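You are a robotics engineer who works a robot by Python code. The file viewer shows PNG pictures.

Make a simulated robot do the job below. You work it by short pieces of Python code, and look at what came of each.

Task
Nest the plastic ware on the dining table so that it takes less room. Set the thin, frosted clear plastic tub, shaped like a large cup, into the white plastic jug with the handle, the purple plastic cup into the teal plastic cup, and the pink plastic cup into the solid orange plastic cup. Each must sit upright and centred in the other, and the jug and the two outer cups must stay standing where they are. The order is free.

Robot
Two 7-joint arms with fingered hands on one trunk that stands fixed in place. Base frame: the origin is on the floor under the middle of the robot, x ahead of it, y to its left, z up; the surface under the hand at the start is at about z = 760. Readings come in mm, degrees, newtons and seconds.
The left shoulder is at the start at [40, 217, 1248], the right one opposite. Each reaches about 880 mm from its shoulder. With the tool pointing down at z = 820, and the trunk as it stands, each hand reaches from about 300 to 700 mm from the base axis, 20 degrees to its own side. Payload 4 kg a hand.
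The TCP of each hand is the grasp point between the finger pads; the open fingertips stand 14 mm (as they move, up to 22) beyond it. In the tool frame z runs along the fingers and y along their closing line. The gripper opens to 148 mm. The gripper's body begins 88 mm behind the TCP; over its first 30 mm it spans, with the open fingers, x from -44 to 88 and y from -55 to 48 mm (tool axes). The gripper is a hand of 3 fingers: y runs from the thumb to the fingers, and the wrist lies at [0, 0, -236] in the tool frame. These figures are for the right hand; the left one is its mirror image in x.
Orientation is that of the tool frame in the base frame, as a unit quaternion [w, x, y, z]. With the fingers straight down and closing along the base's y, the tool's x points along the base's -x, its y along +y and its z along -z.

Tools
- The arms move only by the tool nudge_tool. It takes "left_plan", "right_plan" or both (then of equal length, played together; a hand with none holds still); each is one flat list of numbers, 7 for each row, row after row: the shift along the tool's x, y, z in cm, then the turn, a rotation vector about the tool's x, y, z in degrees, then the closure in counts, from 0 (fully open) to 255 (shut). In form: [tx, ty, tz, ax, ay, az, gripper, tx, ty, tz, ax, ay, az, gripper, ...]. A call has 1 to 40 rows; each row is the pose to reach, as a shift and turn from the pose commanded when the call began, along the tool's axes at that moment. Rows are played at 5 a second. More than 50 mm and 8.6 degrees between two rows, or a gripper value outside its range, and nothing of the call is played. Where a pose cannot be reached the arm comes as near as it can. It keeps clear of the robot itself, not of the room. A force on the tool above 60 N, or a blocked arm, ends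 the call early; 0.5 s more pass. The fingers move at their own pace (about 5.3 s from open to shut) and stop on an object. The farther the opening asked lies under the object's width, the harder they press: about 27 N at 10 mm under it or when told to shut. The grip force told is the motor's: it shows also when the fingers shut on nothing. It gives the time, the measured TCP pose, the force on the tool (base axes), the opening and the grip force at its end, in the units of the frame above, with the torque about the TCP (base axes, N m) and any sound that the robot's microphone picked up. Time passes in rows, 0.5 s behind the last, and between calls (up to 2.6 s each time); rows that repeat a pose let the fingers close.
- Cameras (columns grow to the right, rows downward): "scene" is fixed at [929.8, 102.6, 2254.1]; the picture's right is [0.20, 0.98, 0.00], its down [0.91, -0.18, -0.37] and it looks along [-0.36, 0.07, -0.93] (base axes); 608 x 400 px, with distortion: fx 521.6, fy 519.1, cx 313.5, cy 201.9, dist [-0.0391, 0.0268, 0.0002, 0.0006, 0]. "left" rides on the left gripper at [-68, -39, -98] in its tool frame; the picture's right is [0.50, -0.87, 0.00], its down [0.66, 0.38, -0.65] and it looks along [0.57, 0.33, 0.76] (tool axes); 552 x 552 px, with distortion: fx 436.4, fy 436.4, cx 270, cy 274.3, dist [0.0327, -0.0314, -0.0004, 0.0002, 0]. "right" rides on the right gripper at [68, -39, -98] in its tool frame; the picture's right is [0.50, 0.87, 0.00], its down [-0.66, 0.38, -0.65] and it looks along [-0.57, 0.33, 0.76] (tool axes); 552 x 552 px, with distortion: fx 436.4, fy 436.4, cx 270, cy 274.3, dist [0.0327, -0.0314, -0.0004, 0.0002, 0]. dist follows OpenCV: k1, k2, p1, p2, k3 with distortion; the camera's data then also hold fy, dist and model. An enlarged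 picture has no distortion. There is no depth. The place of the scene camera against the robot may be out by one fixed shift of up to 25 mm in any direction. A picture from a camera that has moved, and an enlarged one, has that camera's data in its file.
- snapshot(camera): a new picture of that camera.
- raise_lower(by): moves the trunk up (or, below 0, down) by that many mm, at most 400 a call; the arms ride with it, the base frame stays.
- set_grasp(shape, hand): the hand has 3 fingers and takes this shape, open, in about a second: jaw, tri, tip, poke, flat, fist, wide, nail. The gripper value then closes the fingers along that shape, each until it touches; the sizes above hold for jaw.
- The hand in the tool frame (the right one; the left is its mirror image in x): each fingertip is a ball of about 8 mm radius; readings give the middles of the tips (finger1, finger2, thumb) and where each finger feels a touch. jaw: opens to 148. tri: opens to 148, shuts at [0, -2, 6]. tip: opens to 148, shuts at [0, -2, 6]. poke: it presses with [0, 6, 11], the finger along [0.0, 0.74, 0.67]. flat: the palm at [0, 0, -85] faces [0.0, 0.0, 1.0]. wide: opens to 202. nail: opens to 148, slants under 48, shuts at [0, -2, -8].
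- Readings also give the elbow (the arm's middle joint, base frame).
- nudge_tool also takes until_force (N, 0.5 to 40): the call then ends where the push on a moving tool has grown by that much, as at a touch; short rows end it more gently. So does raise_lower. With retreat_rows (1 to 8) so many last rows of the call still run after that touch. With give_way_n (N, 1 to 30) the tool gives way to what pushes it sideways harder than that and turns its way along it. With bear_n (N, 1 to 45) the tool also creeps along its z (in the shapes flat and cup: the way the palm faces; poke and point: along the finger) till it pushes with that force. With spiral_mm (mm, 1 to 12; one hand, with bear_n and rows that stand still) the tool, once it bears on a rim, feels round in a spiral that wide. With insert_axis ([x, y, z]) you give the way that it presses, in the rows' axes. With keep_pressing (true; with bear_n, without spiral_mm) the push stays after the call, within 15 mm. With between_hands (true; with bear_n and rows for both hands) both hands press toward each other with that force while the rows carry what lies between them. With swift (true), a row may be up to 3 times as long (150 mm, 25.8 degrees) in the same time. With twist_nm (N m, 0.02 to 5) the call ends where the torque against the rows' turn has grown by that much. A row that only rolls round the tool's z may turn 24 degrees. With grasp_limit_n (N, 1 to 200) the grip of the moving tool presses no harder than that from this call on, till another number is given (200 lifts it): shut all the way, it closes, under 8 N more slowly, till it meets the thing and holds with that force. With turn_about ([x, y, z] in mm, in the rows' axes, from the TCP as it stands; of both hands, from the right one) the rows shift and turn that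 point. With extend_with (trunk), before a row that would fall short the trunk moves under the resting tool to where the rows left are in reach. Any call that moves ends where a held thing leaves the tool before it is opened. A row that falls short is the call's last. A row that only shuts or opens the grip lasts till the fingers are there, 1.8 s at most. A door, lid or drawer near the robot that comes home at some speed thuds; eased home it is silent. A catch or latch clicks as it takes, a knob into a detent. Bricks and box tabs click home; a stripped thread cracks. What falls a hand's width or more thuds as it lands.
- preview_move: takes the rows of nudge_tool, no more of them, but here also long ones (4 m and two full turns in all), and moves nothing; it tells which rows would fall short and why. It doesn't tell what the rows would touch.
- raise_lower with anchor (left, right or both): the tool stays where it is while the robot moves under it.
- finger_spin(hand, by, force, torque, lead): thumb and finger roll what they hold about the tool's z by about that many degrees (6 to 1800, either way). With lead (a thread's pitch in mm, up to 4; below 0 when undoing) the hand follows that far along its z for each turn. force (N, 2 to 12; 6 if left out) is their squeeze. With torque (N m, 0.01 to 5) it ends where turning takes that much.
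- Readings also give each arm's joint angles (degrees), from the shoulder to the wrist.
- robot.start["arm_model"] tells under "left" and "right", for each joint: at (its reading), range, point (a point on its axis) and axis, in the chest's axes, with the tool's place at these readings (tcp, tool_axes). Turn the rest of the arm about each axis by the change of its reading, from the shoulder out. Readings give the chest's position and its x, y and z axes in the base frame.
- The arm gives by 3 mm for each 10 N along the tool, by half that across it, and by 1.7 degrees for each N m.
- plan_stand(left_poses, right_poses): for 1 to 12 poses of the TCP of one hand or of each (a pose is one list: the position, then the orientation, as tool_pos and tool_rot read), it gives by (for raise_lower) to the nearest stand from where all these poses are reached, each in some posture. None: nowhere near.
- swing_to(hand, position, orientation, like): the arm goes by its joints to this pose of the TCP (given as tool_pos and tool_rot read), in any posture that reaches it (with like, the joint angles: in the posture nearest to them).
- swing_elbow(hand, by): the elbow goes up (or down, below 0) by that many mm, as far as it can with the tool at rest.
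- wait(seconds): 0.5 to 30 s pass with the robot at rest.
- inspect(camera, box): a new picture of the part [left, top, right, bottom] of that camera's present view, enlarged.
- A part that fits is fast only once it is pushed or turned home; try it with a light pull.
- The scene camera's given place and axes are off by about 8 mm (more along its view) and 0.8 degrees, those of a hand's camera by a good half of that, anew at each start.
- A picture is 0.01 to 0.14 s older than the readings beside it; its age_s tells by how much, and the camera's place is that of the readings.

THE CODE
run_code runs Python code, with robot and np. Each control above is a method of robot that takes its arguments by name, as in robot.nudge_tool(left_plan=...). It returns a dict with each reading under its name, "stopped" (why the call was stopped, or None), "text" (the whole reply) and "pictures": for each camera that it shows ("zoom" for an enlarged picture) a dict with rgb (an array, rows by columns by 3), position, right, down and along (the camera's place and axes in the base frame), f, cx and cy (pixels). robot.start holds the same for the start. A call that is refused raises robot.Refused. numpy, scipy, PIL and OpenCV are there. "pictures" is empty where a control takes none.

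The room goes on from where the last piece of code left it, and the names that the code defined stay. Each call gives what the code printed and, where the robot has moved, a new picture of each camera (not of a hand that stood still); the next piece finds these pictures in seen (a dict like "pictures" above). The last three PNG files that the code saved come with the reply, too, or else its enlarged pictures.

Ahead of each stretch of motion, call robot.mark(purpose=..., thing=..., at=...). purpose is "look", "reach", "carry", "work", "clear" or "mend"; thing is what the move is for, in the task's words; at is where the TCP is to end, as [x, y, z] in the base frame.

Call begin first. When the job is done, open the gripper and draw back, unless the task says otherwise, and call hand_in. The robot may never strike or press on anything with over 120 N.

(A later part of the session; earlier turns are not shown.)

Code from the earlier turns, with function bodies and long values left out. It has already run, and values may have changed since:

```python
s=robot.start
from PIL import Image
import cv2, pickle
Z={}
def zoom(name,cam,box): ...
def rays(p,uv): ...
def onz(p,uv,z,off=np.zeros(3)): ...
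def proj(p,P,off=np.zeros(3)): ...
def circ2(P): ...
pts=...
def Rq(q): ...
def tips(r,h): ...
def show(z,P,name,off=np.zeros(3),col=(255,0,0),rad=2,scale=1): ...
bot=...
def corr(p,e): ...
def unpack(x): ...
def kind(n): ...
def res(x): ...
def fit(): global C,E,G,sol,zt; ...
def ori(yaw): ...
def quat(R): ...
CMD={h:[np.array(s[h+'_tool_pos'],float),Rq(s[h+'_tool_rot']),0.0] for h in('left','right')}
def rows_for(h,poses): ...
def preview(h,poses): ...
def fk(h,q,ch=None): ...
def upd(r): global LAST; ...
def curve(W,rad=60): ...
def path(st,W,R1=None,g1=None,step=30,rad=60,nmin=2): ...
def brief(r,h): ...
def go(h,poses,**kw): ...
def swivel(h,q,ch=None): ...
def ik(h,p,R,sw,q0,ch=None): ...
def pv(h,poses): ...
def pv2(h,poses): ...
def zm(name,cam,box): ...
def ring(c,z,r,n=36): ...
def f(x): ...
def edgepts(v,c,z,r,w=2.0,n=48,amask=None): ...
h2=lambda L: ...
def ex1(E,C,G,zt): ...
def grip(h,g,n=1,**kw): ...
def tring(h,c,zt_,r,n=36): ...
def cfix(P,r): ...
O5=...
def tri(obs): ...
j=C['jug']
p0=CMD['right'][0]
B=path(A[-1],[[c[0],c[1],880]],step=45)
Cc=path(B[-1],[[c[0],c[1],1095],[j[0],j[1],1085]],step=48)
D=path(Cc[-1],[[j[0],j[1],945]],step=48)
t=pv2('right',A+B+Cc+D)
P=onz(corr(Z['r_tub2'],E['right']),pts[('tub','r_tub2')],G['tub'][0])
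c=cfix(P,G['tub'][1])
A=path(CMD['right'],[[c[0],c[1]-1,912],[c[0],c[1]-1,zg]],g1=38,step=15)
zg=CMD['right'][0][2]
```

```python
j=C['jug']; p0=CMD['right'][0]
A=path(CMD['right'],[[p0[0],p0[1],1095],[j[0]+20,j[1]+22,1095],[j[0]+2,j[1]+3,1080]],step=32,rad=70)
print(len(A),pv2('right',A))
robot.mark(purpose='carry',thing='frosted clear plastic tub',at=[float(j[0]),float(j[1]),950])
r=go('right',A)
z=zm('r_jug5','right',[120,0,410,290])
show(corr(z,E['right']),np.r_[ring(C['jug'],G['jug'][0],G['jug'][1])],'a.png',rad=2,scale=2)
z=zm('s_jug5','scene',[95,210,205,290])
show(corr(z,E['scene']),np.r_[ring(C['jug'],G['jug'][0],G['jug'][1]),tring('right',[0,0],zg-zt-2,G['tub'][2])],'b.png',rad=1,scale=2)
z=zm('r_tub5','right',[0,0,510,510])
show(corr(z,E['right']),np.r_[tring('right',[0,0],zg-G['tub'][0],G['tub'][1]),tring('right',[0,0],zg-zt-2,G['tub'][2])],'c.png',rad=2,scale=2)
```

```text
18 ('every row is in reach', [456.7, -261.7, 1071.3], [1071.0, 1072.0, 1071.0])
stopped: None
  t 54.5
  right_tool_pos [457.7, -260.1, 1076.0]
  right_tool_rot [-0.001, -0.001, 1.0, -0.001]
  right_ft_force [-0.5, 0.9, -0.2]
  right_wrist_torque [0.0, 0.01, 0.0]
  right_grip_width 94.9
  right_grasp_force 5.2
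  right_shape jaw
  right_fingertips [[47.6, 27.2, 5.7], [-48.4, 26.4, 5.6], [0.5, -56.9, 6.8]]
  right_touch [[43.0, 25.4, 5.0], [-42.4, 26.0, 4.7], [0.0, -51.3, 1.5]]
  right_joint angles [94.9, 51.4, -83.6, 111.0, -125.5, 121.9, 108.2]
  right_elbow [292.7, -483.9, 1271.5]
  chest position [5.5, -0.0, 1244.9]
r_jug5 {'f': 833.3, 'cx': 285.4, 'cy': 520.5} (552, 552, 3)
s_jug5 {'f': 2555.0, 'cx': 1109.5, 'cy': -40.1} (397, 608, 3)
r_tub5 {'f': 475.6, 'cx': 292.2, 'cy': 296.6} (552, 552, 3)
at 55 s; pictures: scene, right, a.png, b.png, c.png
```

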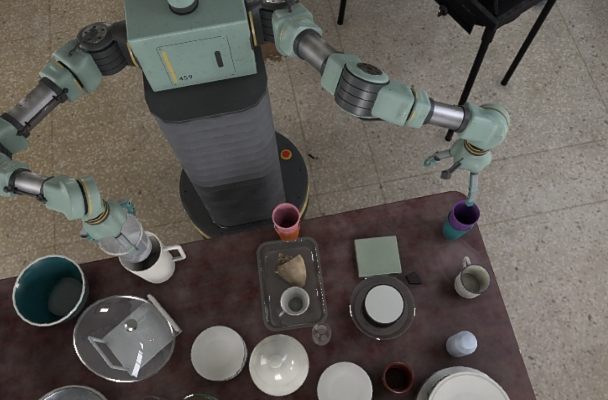

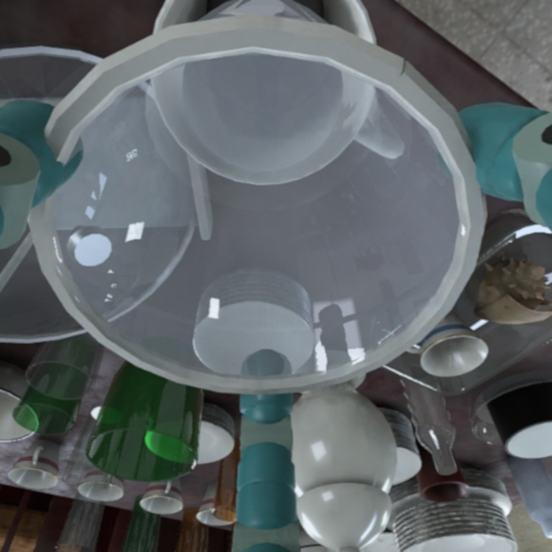

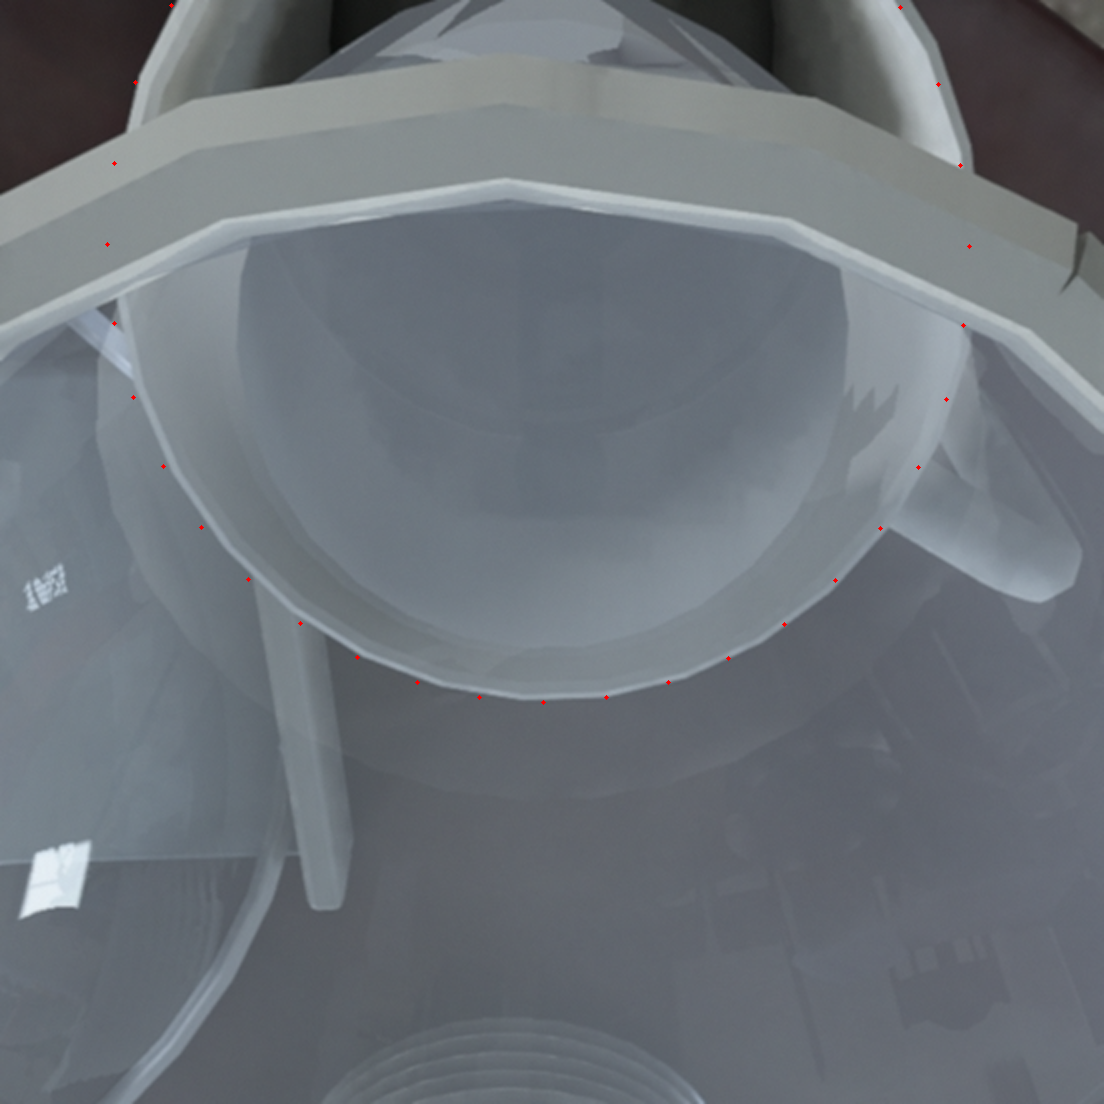

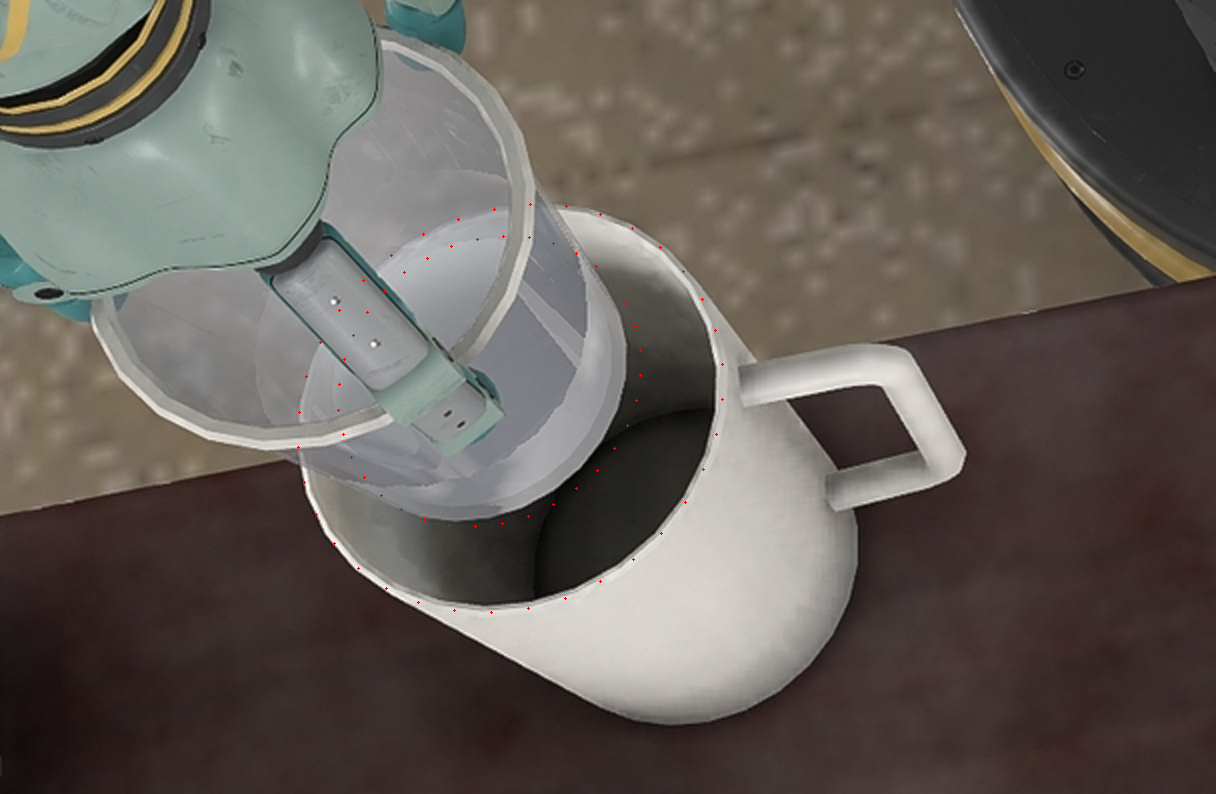

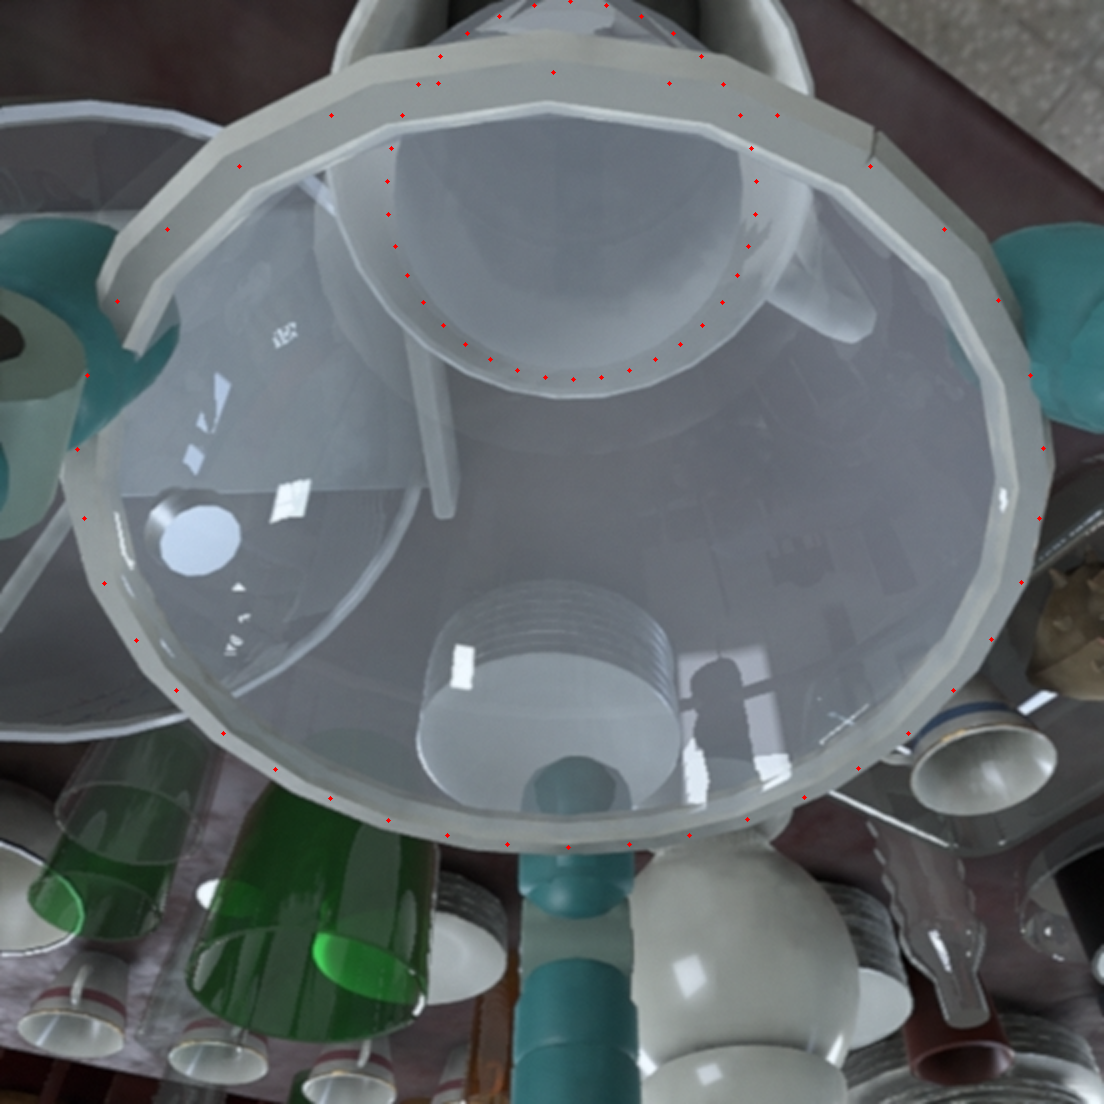

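```python
J5=h2([(177,2),(140,80),(127,128),(118,300),(135,385),(170,470),(222,545),(288,611),(360,655),(440,686),(525,700),(610,697),(692,677),(770,639),(838,584),(885,530),(940,440),(965,360),(973,170),(967,140),(937,48),(905,3)])
pts[('jug','r_jug5')]=J5
fit()
P=onz(corr(Z['r_jug5'],E['right']),J5,G['jug'][0]); print('jug',circ2(P)); ct=cfix(P,G['jug'][1])
TR=h2([(550,30),(377,55),(226,125),(120,232),(62,478),(88,590),(147,680),(228,752),(325,808),(440,843),(560,853),(680,842),(793,808),(890,752),(972,680),(1030,586),(1055,470),(985,230),(876,128),(724,55)])
TB=h2([(245,260),(238,350),(255,435),(298,520),(365,590),(450,635),(540,647),(640,630),(730,580),(795,505),(838,415),(848,325),(842,275)])
zc=CMD['right'][0][2]
for dz in (2.5,4,5.5): print('rim',dz,circ2(onz(corr(Z['r_tub5'],E['right']),TR,zc+dz)))
P=onz(corr(Z['r_tub5'],E['right']),TR,zc+4); cr=np.array(circ2(P)[:2])
P=onz(corr(Z['r_jug5'],E['right']),TB,zc-121); print('bottom',circ2(P)); cb=np.array(circ2(P)[:2])
print(ct-cr,ct-cb)
```

```text
cost 59.922620285421274 n 495 table 758.3 1.7
scene [22.1  -8.52 -6.18 -0.39 -0.33  0.57] [3.2 3.4 2.  0.1 0.1 0.1]
left [ 4.09 -5.61 -4.05 -0.36 -0.25 -0.11] [0.9 1.3 1.5 0.1 0.1 0.1]
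right [ 1.79 -1.44  9.37 -0.21  0.08 -0.14] [0.9 1.4 1.2 0.1 0.1 0.1]
pink [437.9  -11.19] [0.9 0.8]
orange [437.85 140.1 ] [0.9 0.8]
purple [447.68 269.41] [0.7 0.8]
teal [529.94 622.58] [0.8 0.9]
tub [ 585.44 -120.21] [0.9 0.8]
jug [ 457.85 -260.82] [0.9 0.9]
cup [869.99  38.04  28.26] [1.6 0.1 0.4]
tub [885.28  55.08  40.19] [1.7 0.2 0.3]
jug [933.19  57.22  49.32] [1.6 0.2 0.5]
jug (np.float64(457.5930473112831), np.float64(-260.70762370324525), np.float64(57.352538096323), np.float64(0.1691504115131049))
rim 2.5 (np.float64(457.3312538227199), np.float64(-260.96417100790217), np.float64(57.10655446108218), np.float64(0.368295573389283))
rim 4 (np.float64(456.218856782095), np.float64(-261.5474097042474), np.float64(56.126019477758085), np.float64(0.36197183879667494))
rim 5.5 (np.float64(455.1064597414699), np.float64(-262.13064840059343), np.float64(55.1454844944402), np.float64(0.3556481042040683))
bottom (np.float64(456.9240365642325), np.float64(-261.51875955149046), np.float64(37.591397142858234), np.float64(0.2441277113461885))
[1.44488337 0.88534318] [0.73970359 0.85669303]
at 55 s; pictures: none, as the robot has not moved
```

```python
tg=CMD['right'][0][:2]+[1.6,1.0]
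A=path(CMD['right'],[[tg[0],tg[1],1060],[tg[0],tg[1],975]],step=18,rad=10)
print(tg,pv2('right',A))
r=go('right',A); print(CMD['right'][0][:2]-tg)
z=zm('r_jug6','right',[10,0,510,500])
show(corr(z,E['right']),np.r_[ring(C['jug'],G['jug'][0],G['jug'][1])],'a.png',rad=2,scale=2)
z=zm('s_jug6','scene',[95,210,205,290])
show(corr(z,E['scene']),np.r_[ring(C['jug'],G['jug'][0],G['jug'][1])],'b.png',rad=1,scale=2)
```

```text
[ 459.3 -259.1] ('every row is in reach', [458.7, -259.7, 970.3], [970.0, 971.0, 970.0])
stopped: None
  t 57.7
  right_tool_pos [457.1, -258.0, 975.5]
  right_tool_rot [0.002, 0.0, 1.0, 0.004]
  right_ft_force [-0.1, -0.7, -0.3]
  right_wrist_torque [-0.01, 0.02, 0.0]
  right_grip_width 95.0
  right_grasp_force 4.7
  right_shape jaw
  right_fingertips [[46.9, 27.3, 6.6], [-48.4, 26.4, 5.6], [0.5, -56.9, 6.8]]
  right_touch [[41.1, 26.3, 5.2], [-41.9, 25.9, 5.2], [-0.2, -50.5, 1.1]]
  right_joint angles [81.4, 51.9, -84.0, 112.4, -131.3, 110.4, 114.4]
  right_elbow [285.8, -485.4, 1212.3]
  chest position [5.5, 0.1, 1244.9]
[-2.2  1.1]
r_jug6 {'f': 485.1, 'cx': 287.0, 'cy': 302.5} (552, 552, 3)
s_jug6 {'f': 2555.0, 'cx': 1109.5, 'cy': -40.1} (397, 608, 3)
at 58 s; pictures: scene, right, a.png, b.png
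```

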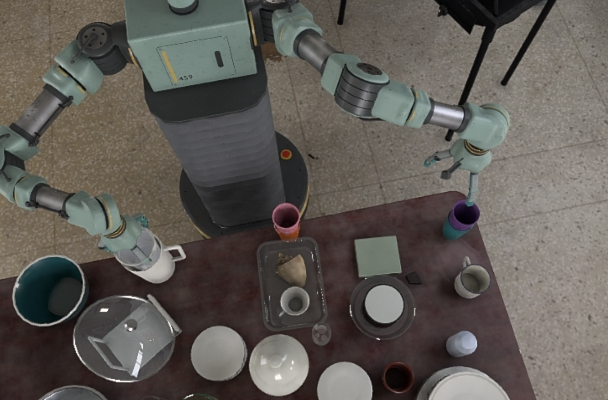

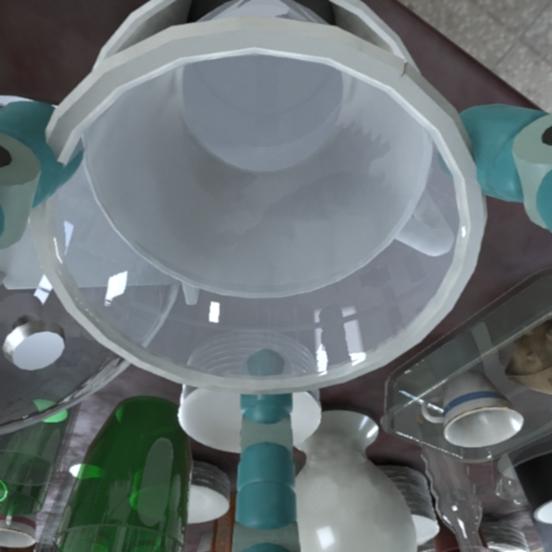

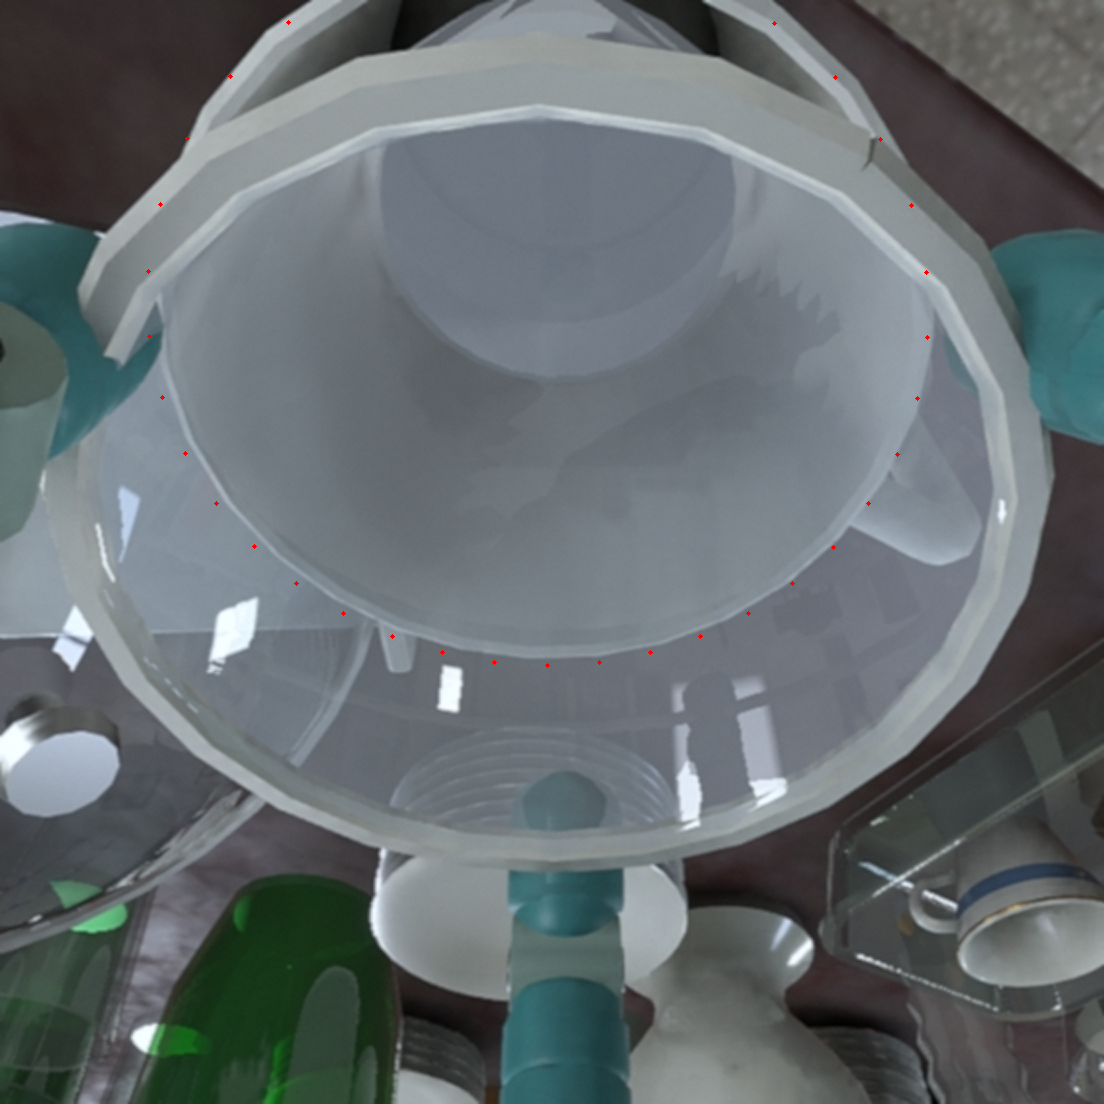

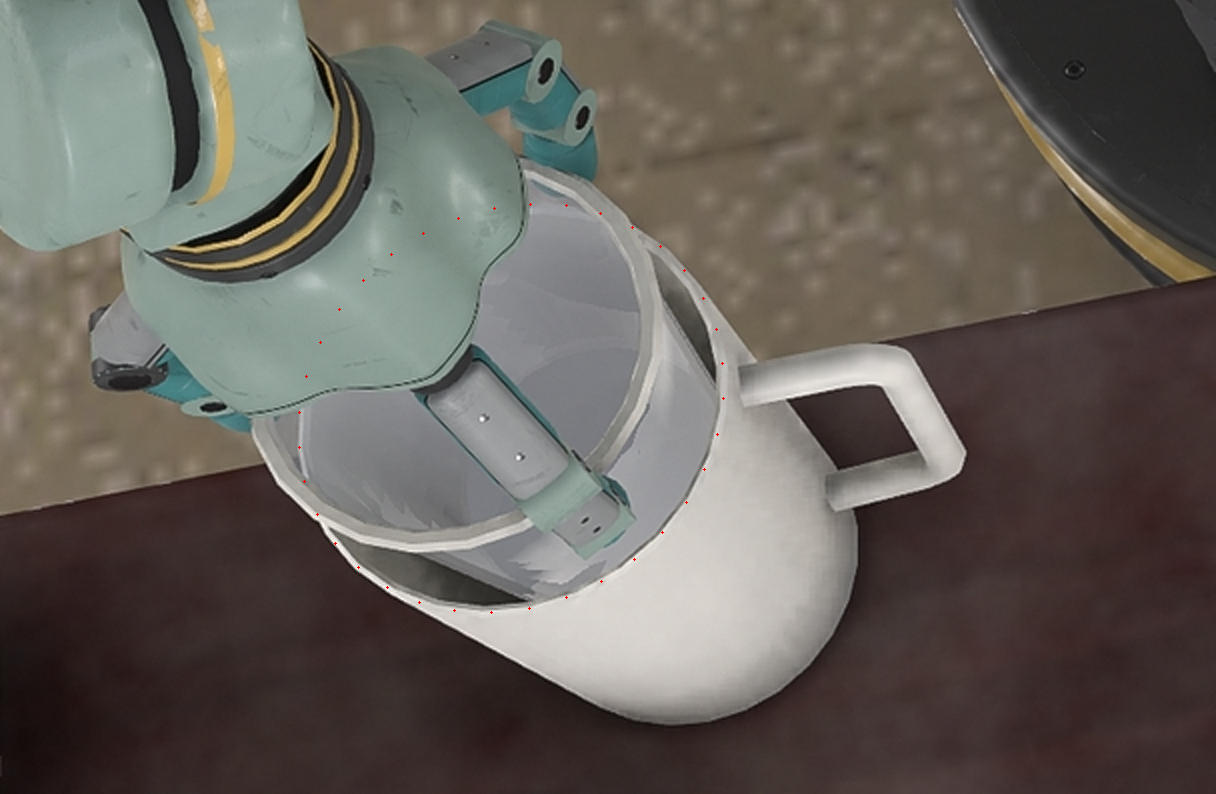

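```python
J6=h2([(305,2),(275,23),(203,106),(158,300),(163,370),(190,450),(235,517),(295,573),(370,620),(445,645),(520,658),(600,657),(680,641),(757,609),(828,553),(880,490),(917,420),(935,335),(850,80),(775,2)])
P=onz(corr(Z['r_jug6'],E['right']),J6,G['jug'][0]); print('jug',circ2(P)); ct=cfix(P,G['jug'][1])
cr=CMD['right'][0][:2]+np.array([455.7-457.7,-261.8+260.1]); d=ct-cr; print(d)
tg=CMD['right'][0][:2]+d; R0=CMD['right'][1]
A=[(np.array([tg[0],tg[1],zz]),R0,255) for zz in list(np.arange(972,954,-3.5))+list(np.arange(952.5,944,-2))]
print(tg,pv2('right',A))
r=go('right',A,until_force=2.5); print(CMD['right'][0][:2]-tg)
z=zm('r_jug7','right',[10,0,510,500])
show(corr(z,E['right']),np.r_[ring(ct,G['jug'][0],G['jug'][1])],'a.png',rad=2,scale=2)
z=zm('s_jug7','scene',[95,210,205,290])
show(corr(z,E['scene']),np.r_[ring(C['jug'],G['jug'][0],G['jug'][1])],'b.png',rad=1,scale=2)
```

```text
jug (np.float64(456.28252508898174), np.float64(-260.5102250653891), np.float64(57.188489074630475), np.float64(0.32493795314997354))
[ 1.17197436 -0.81069999]
[ 458.27197436 -258.81069999] ('every row is in reach', [460.3, -260.7, 939.3], [939.0, 940.0, 939.0])
stopped: None
  t 60.4
  right_tool_pos [459.8, -259.7, 945.5]
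  right_tool_rot [0.002, 0.0, 1.0, 0.003]
  right_ft_force [0.3, -0.1, -0.1]
  right_wrist_torque [0.0, -0.04, 0.01]
  right_grip_width 95.0
  right_grasp_force 5.7
  right_shape jaw
  right_fingertips [[46.9, 27.3, 6.6], [-48.4, 26.4, 5.6], [0.5, -56.9, 6.8]]
  right_touch [[42.0, 26.3, 5.5], [-41.4, 26.5, 4.6], [-0.5, -51.2, 2.4]]
  right_joint angles [77.6, 51.6, -84.5, 110.9, -133.0, 107.0, 115.1]
  right_elbow [283.5, -481.1, 1194.0]
  chest position [5.4, -0.0, 1244.9]
[ 1.52802564 -0.88930001]
r_jug7 {'f': 485.1, 'cx': 287.0, 'cy': 302.5} (552, 552, 3)
s_jug7 {'f': 2555.0, 'cx': 1109.5, 'cy': -40.1} (397, 608, 3)
at 60 s; pictures: scene, right, a.png, b.png
```

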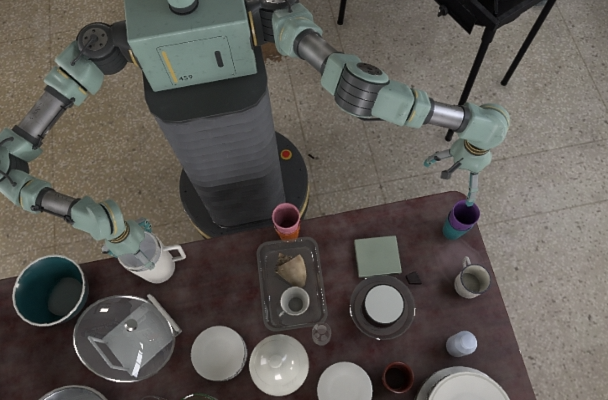

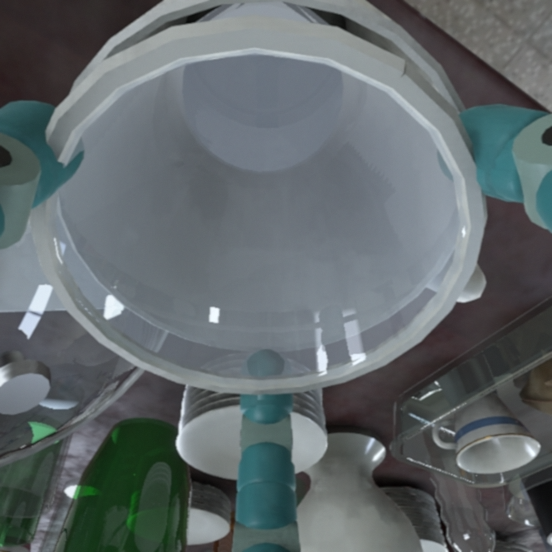

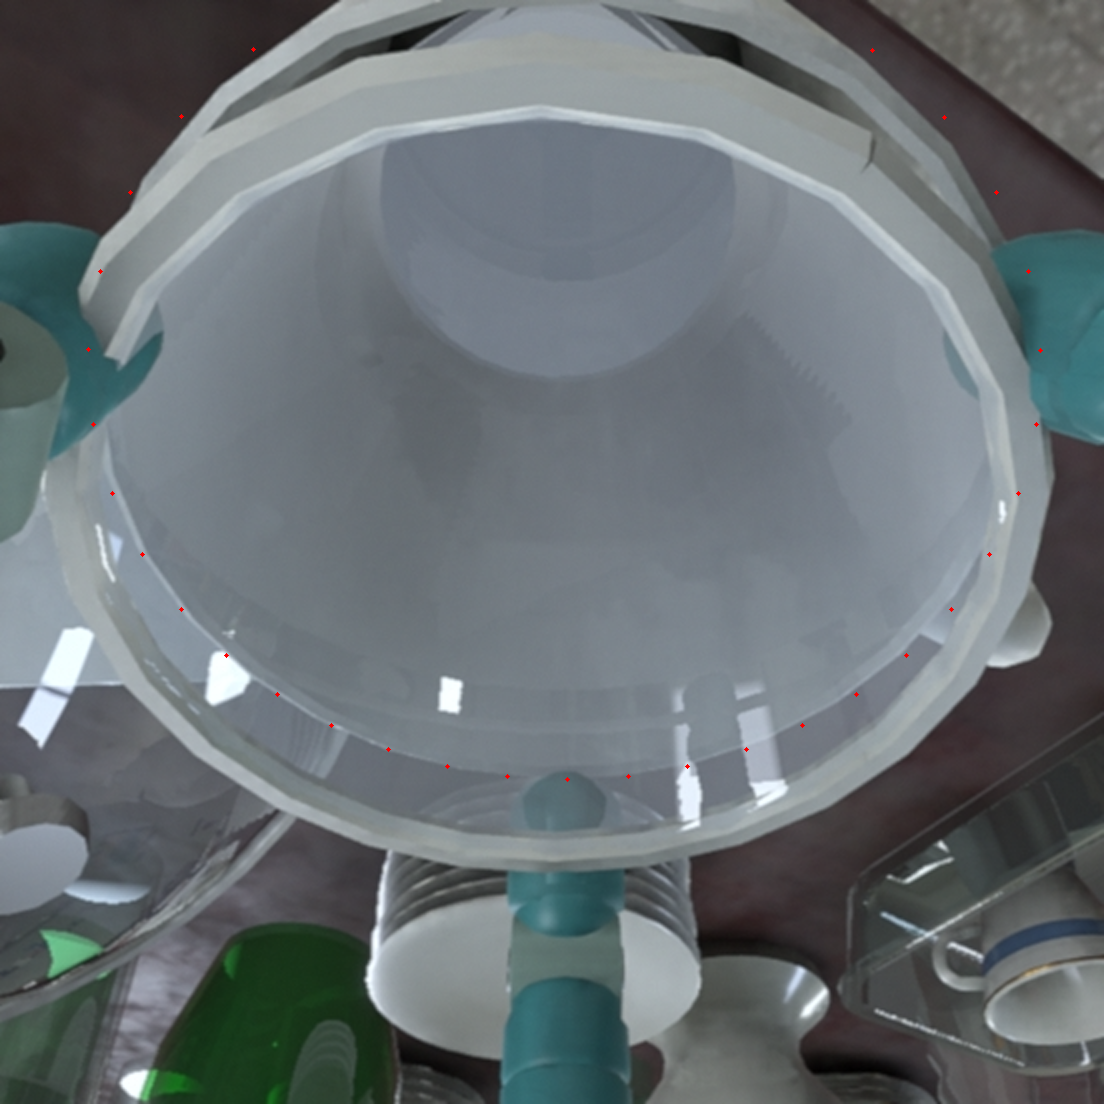

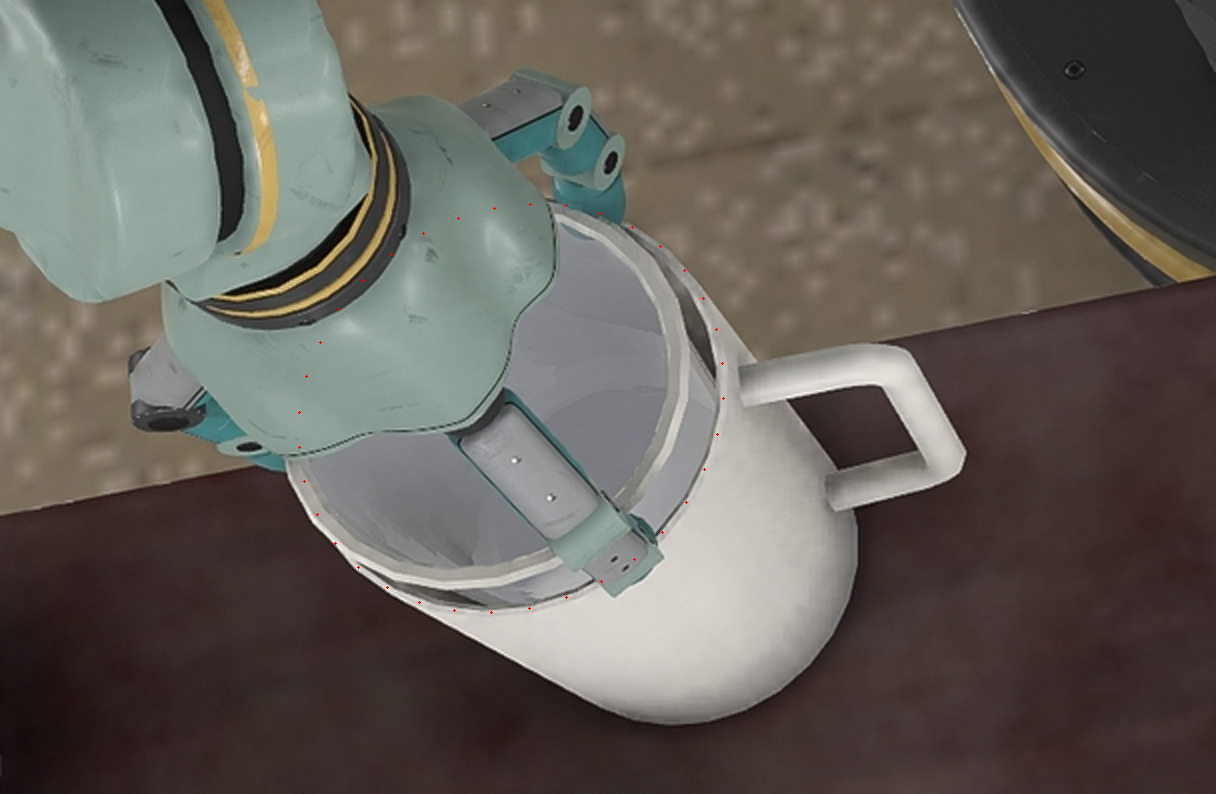

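```python
robot.mark(purpose='clear',thing='frosted clear plastic tub',at=[440,-270,1080])
r=grip('right',35,1); print(r['text'][:200]); print([k for k in r if 'sound' in k.lower() or 'heard' in k.lower()])
z=zm('s_jug8','scene',[95,210,205,290])
show(corr(z,E['scene']),np.r_[ring(C['jug'],G['jug'][0],G['jug'][1])],'b.png',rad=1,scale=2)
```

```text
stopped: None
  t 61.9
  right_tool_pos [459.8, -259.5, 945.7]
  right_tool_rot [0.003, 0.001, 1.0, 0.004]
  right_ft_force [0.1, 0.3, 0.0]
  right_mean force [-0.21, -0.07, -0.23]
  right_wrist_torque [0.02, -0.03, -0.01]
  right_grip_width 127.0
  right_grasp_force 0.1
  right_shape jaw
  right_fingertips [[62.2, 35.7, 6.4], [-62.1, 35.6, 6.7], [0.2, -72.7, 6.5]]
  right_joint angles [77.6, 51.6, -84.5, 110.9, -133.0, 107.0, 115.1]
  right_elbow [283.5, -481.1, 1194.0]
  chest position [5.4, 0.1, 1244.9]
t: 61.9
left_tool_pos: [466.3, 586.1, 1072.3]
left_tool_rot: [-0.004, 0.259, 0.966, 0.002]
left_ft_force: [0.1, -0.3, 0.3]
left_mean force: [-0.02, 0.18, 0.18]
left_wrist_torque: [-0.03, 0.02, 0.0]
le
[]
s_jug8 {'f': 2555.0, 'cx': 1109.5, 'cy': -40.1} (397, 608, 3)
at 62 s; pictures: scene, right, b.png
```

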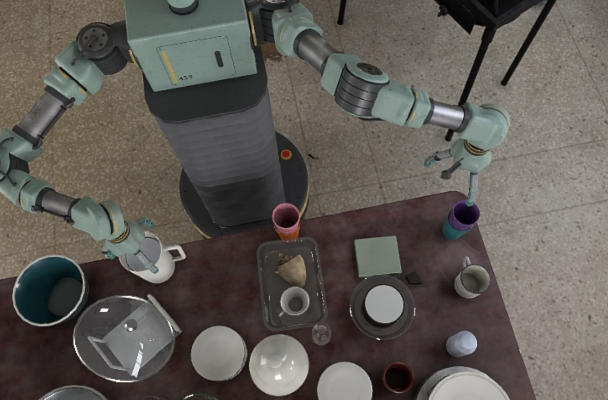

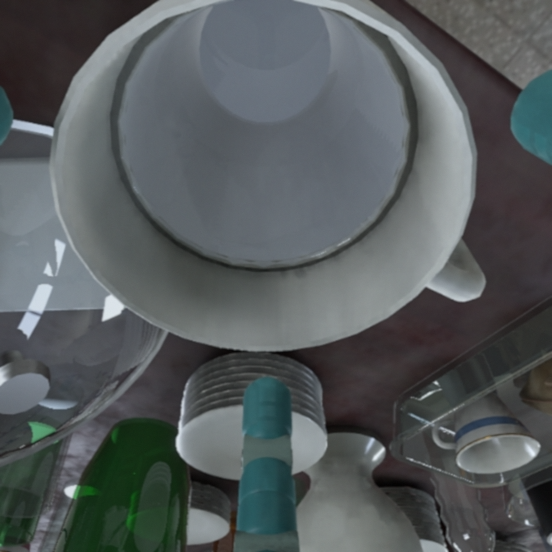

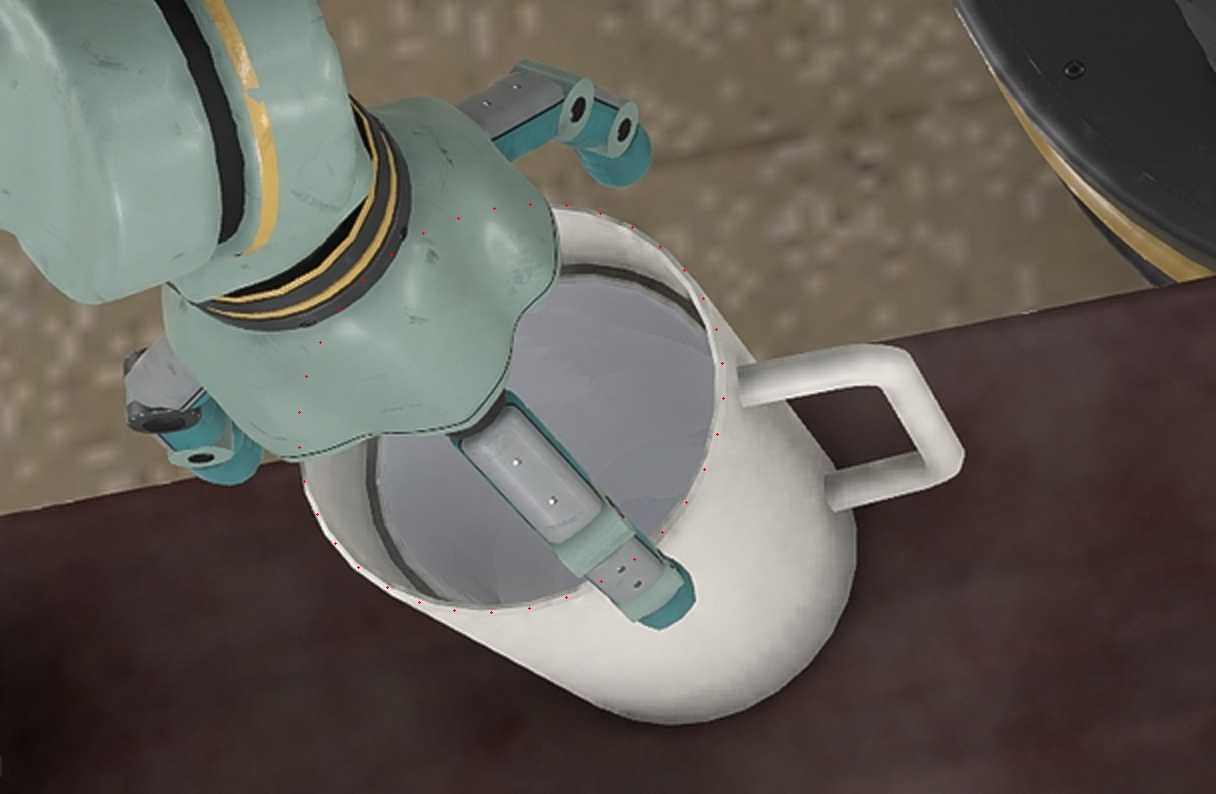

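```python
p0=CMD['right'][0]
A=path(CMD['right'],[p0+[0,0,80],[425,-285,1095]],g1=0,step=28,rad=45)
robot.mark(purpose='clear',thing='frosted clear plastic tub',at=[425,-285,1095])
r=go('right',A)
z=zm('s_jug9','scene',[105,225,200,288])
show(corr(z,E['scene']),np.r_[ring(C['jug'],G['jug'][0],G['jug'][1]),ring(C['jug'],zt+2,G['jug'][2])],'a.png',rad=1)
z=zm('s_cups9','scene',[255,150,495,305])
show(corr(z,E['scene']),np.r_[ring(C['teal'],G['cup'][0]+53,G['cup'][1],12),ring(C['orange'],G['cup'][0]+55,G['cup'][1],12)],'b.png',rad=1,scale=2,col=(255,255,0))
b=robot.snapshot(camera='scene')['pictures']['scene']['rgb']; a=s['pictures']['scene']['rgb']
Image.fromarray(cv2.resize(np.vstack([a[180:],b[180:]]),None,fx=2,fy=2,interpolation=cv2.INTER_CUBIC)).save('c.png')
```

```text
stopped: None
  t 64.1
  right_tool_pos [426.4, -285.5, 1094.3]
  right_tool_rot [0.003, 0.001, 1.0, 0.004]
  right_ft_force [-0.1, 0.1, -0.5]
  right_wrist_torque [0.0, -0.01, -0.04]
  right_grip_width 146.4
  right_grasp_force 0.0
  right_shape jaw
  right_fingertips [[71.9, 41.3, 6.3], [-70.6, 41.1, 5.8], [0.1, -81.6, 6.7]]
  right_joint angles [96.6, 57.6, -81.5, 116.8, -124.4, 124.9, 106.7]
  right_elbow [261.3, -506.6, 1274.9]
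  chest position [5.1, -0.1, 1244.9]
s_jug9 {'f': 3242.6, 'cx': 1310.3, 'cy': -144.6} (397, 608, 3)
s_cups9 {'f': 1315.9, 'cx': 147.7, 'cy': 133.1} (397, 608, 3)
at 64 s; pictures: scene, right, a.png, b.png, c.png
```

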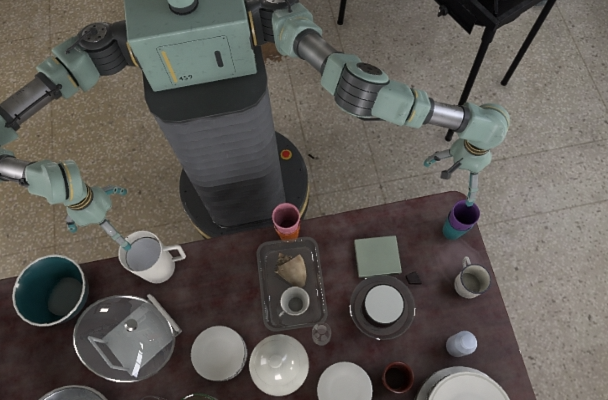

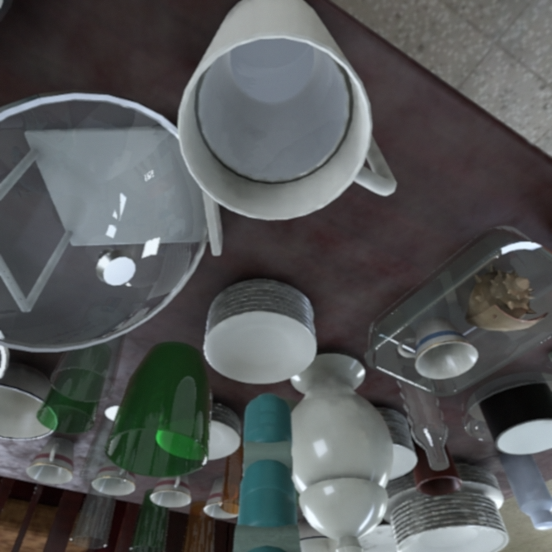

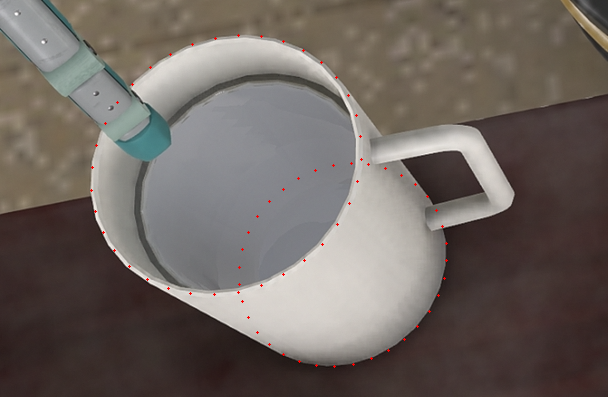

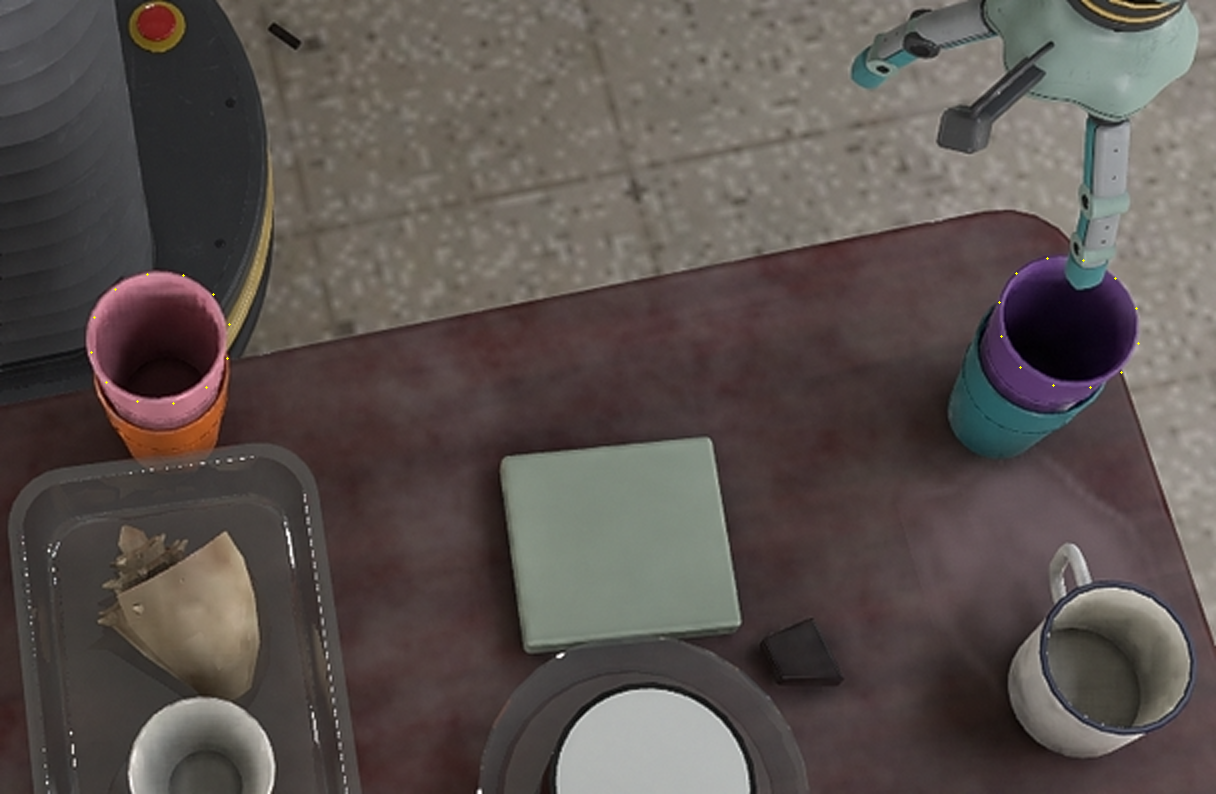

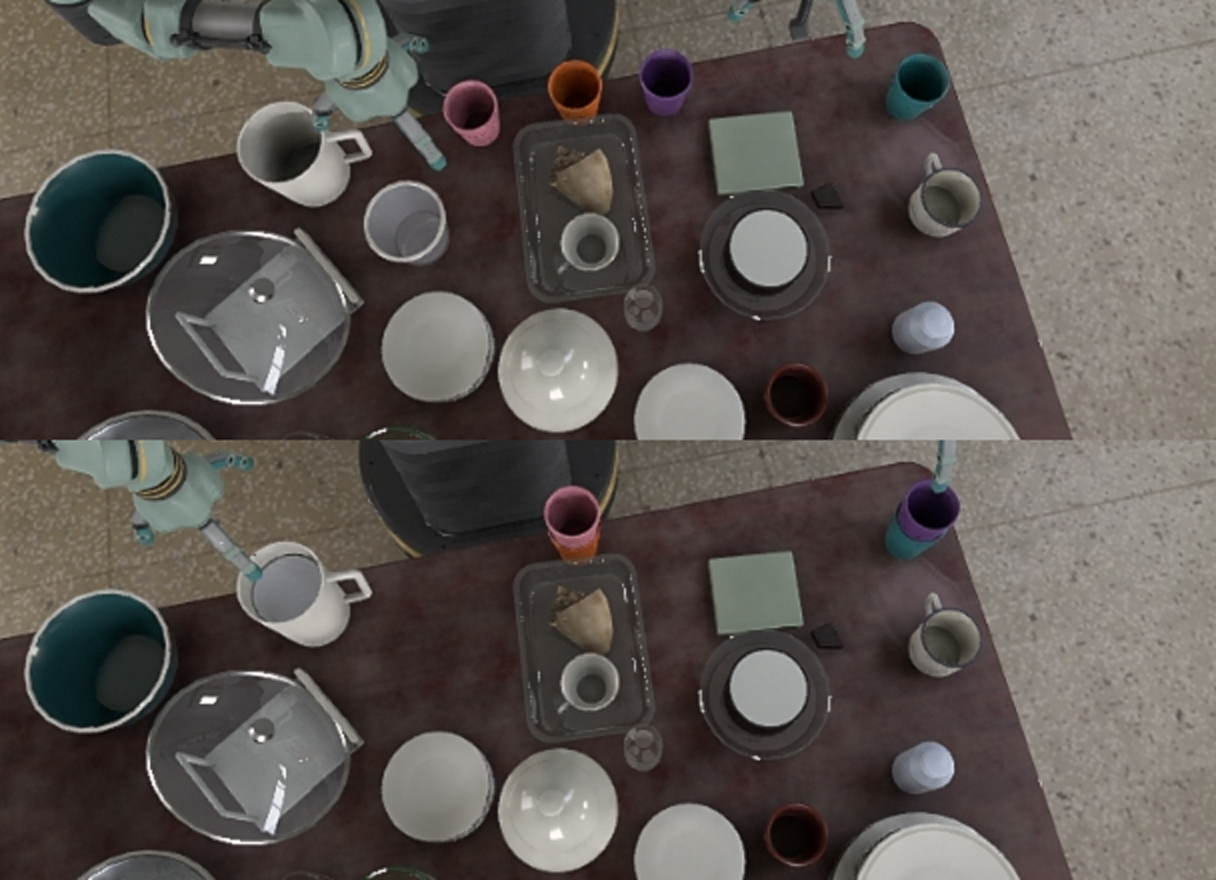

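Request:
hand_in()

```text
Handed in.
```

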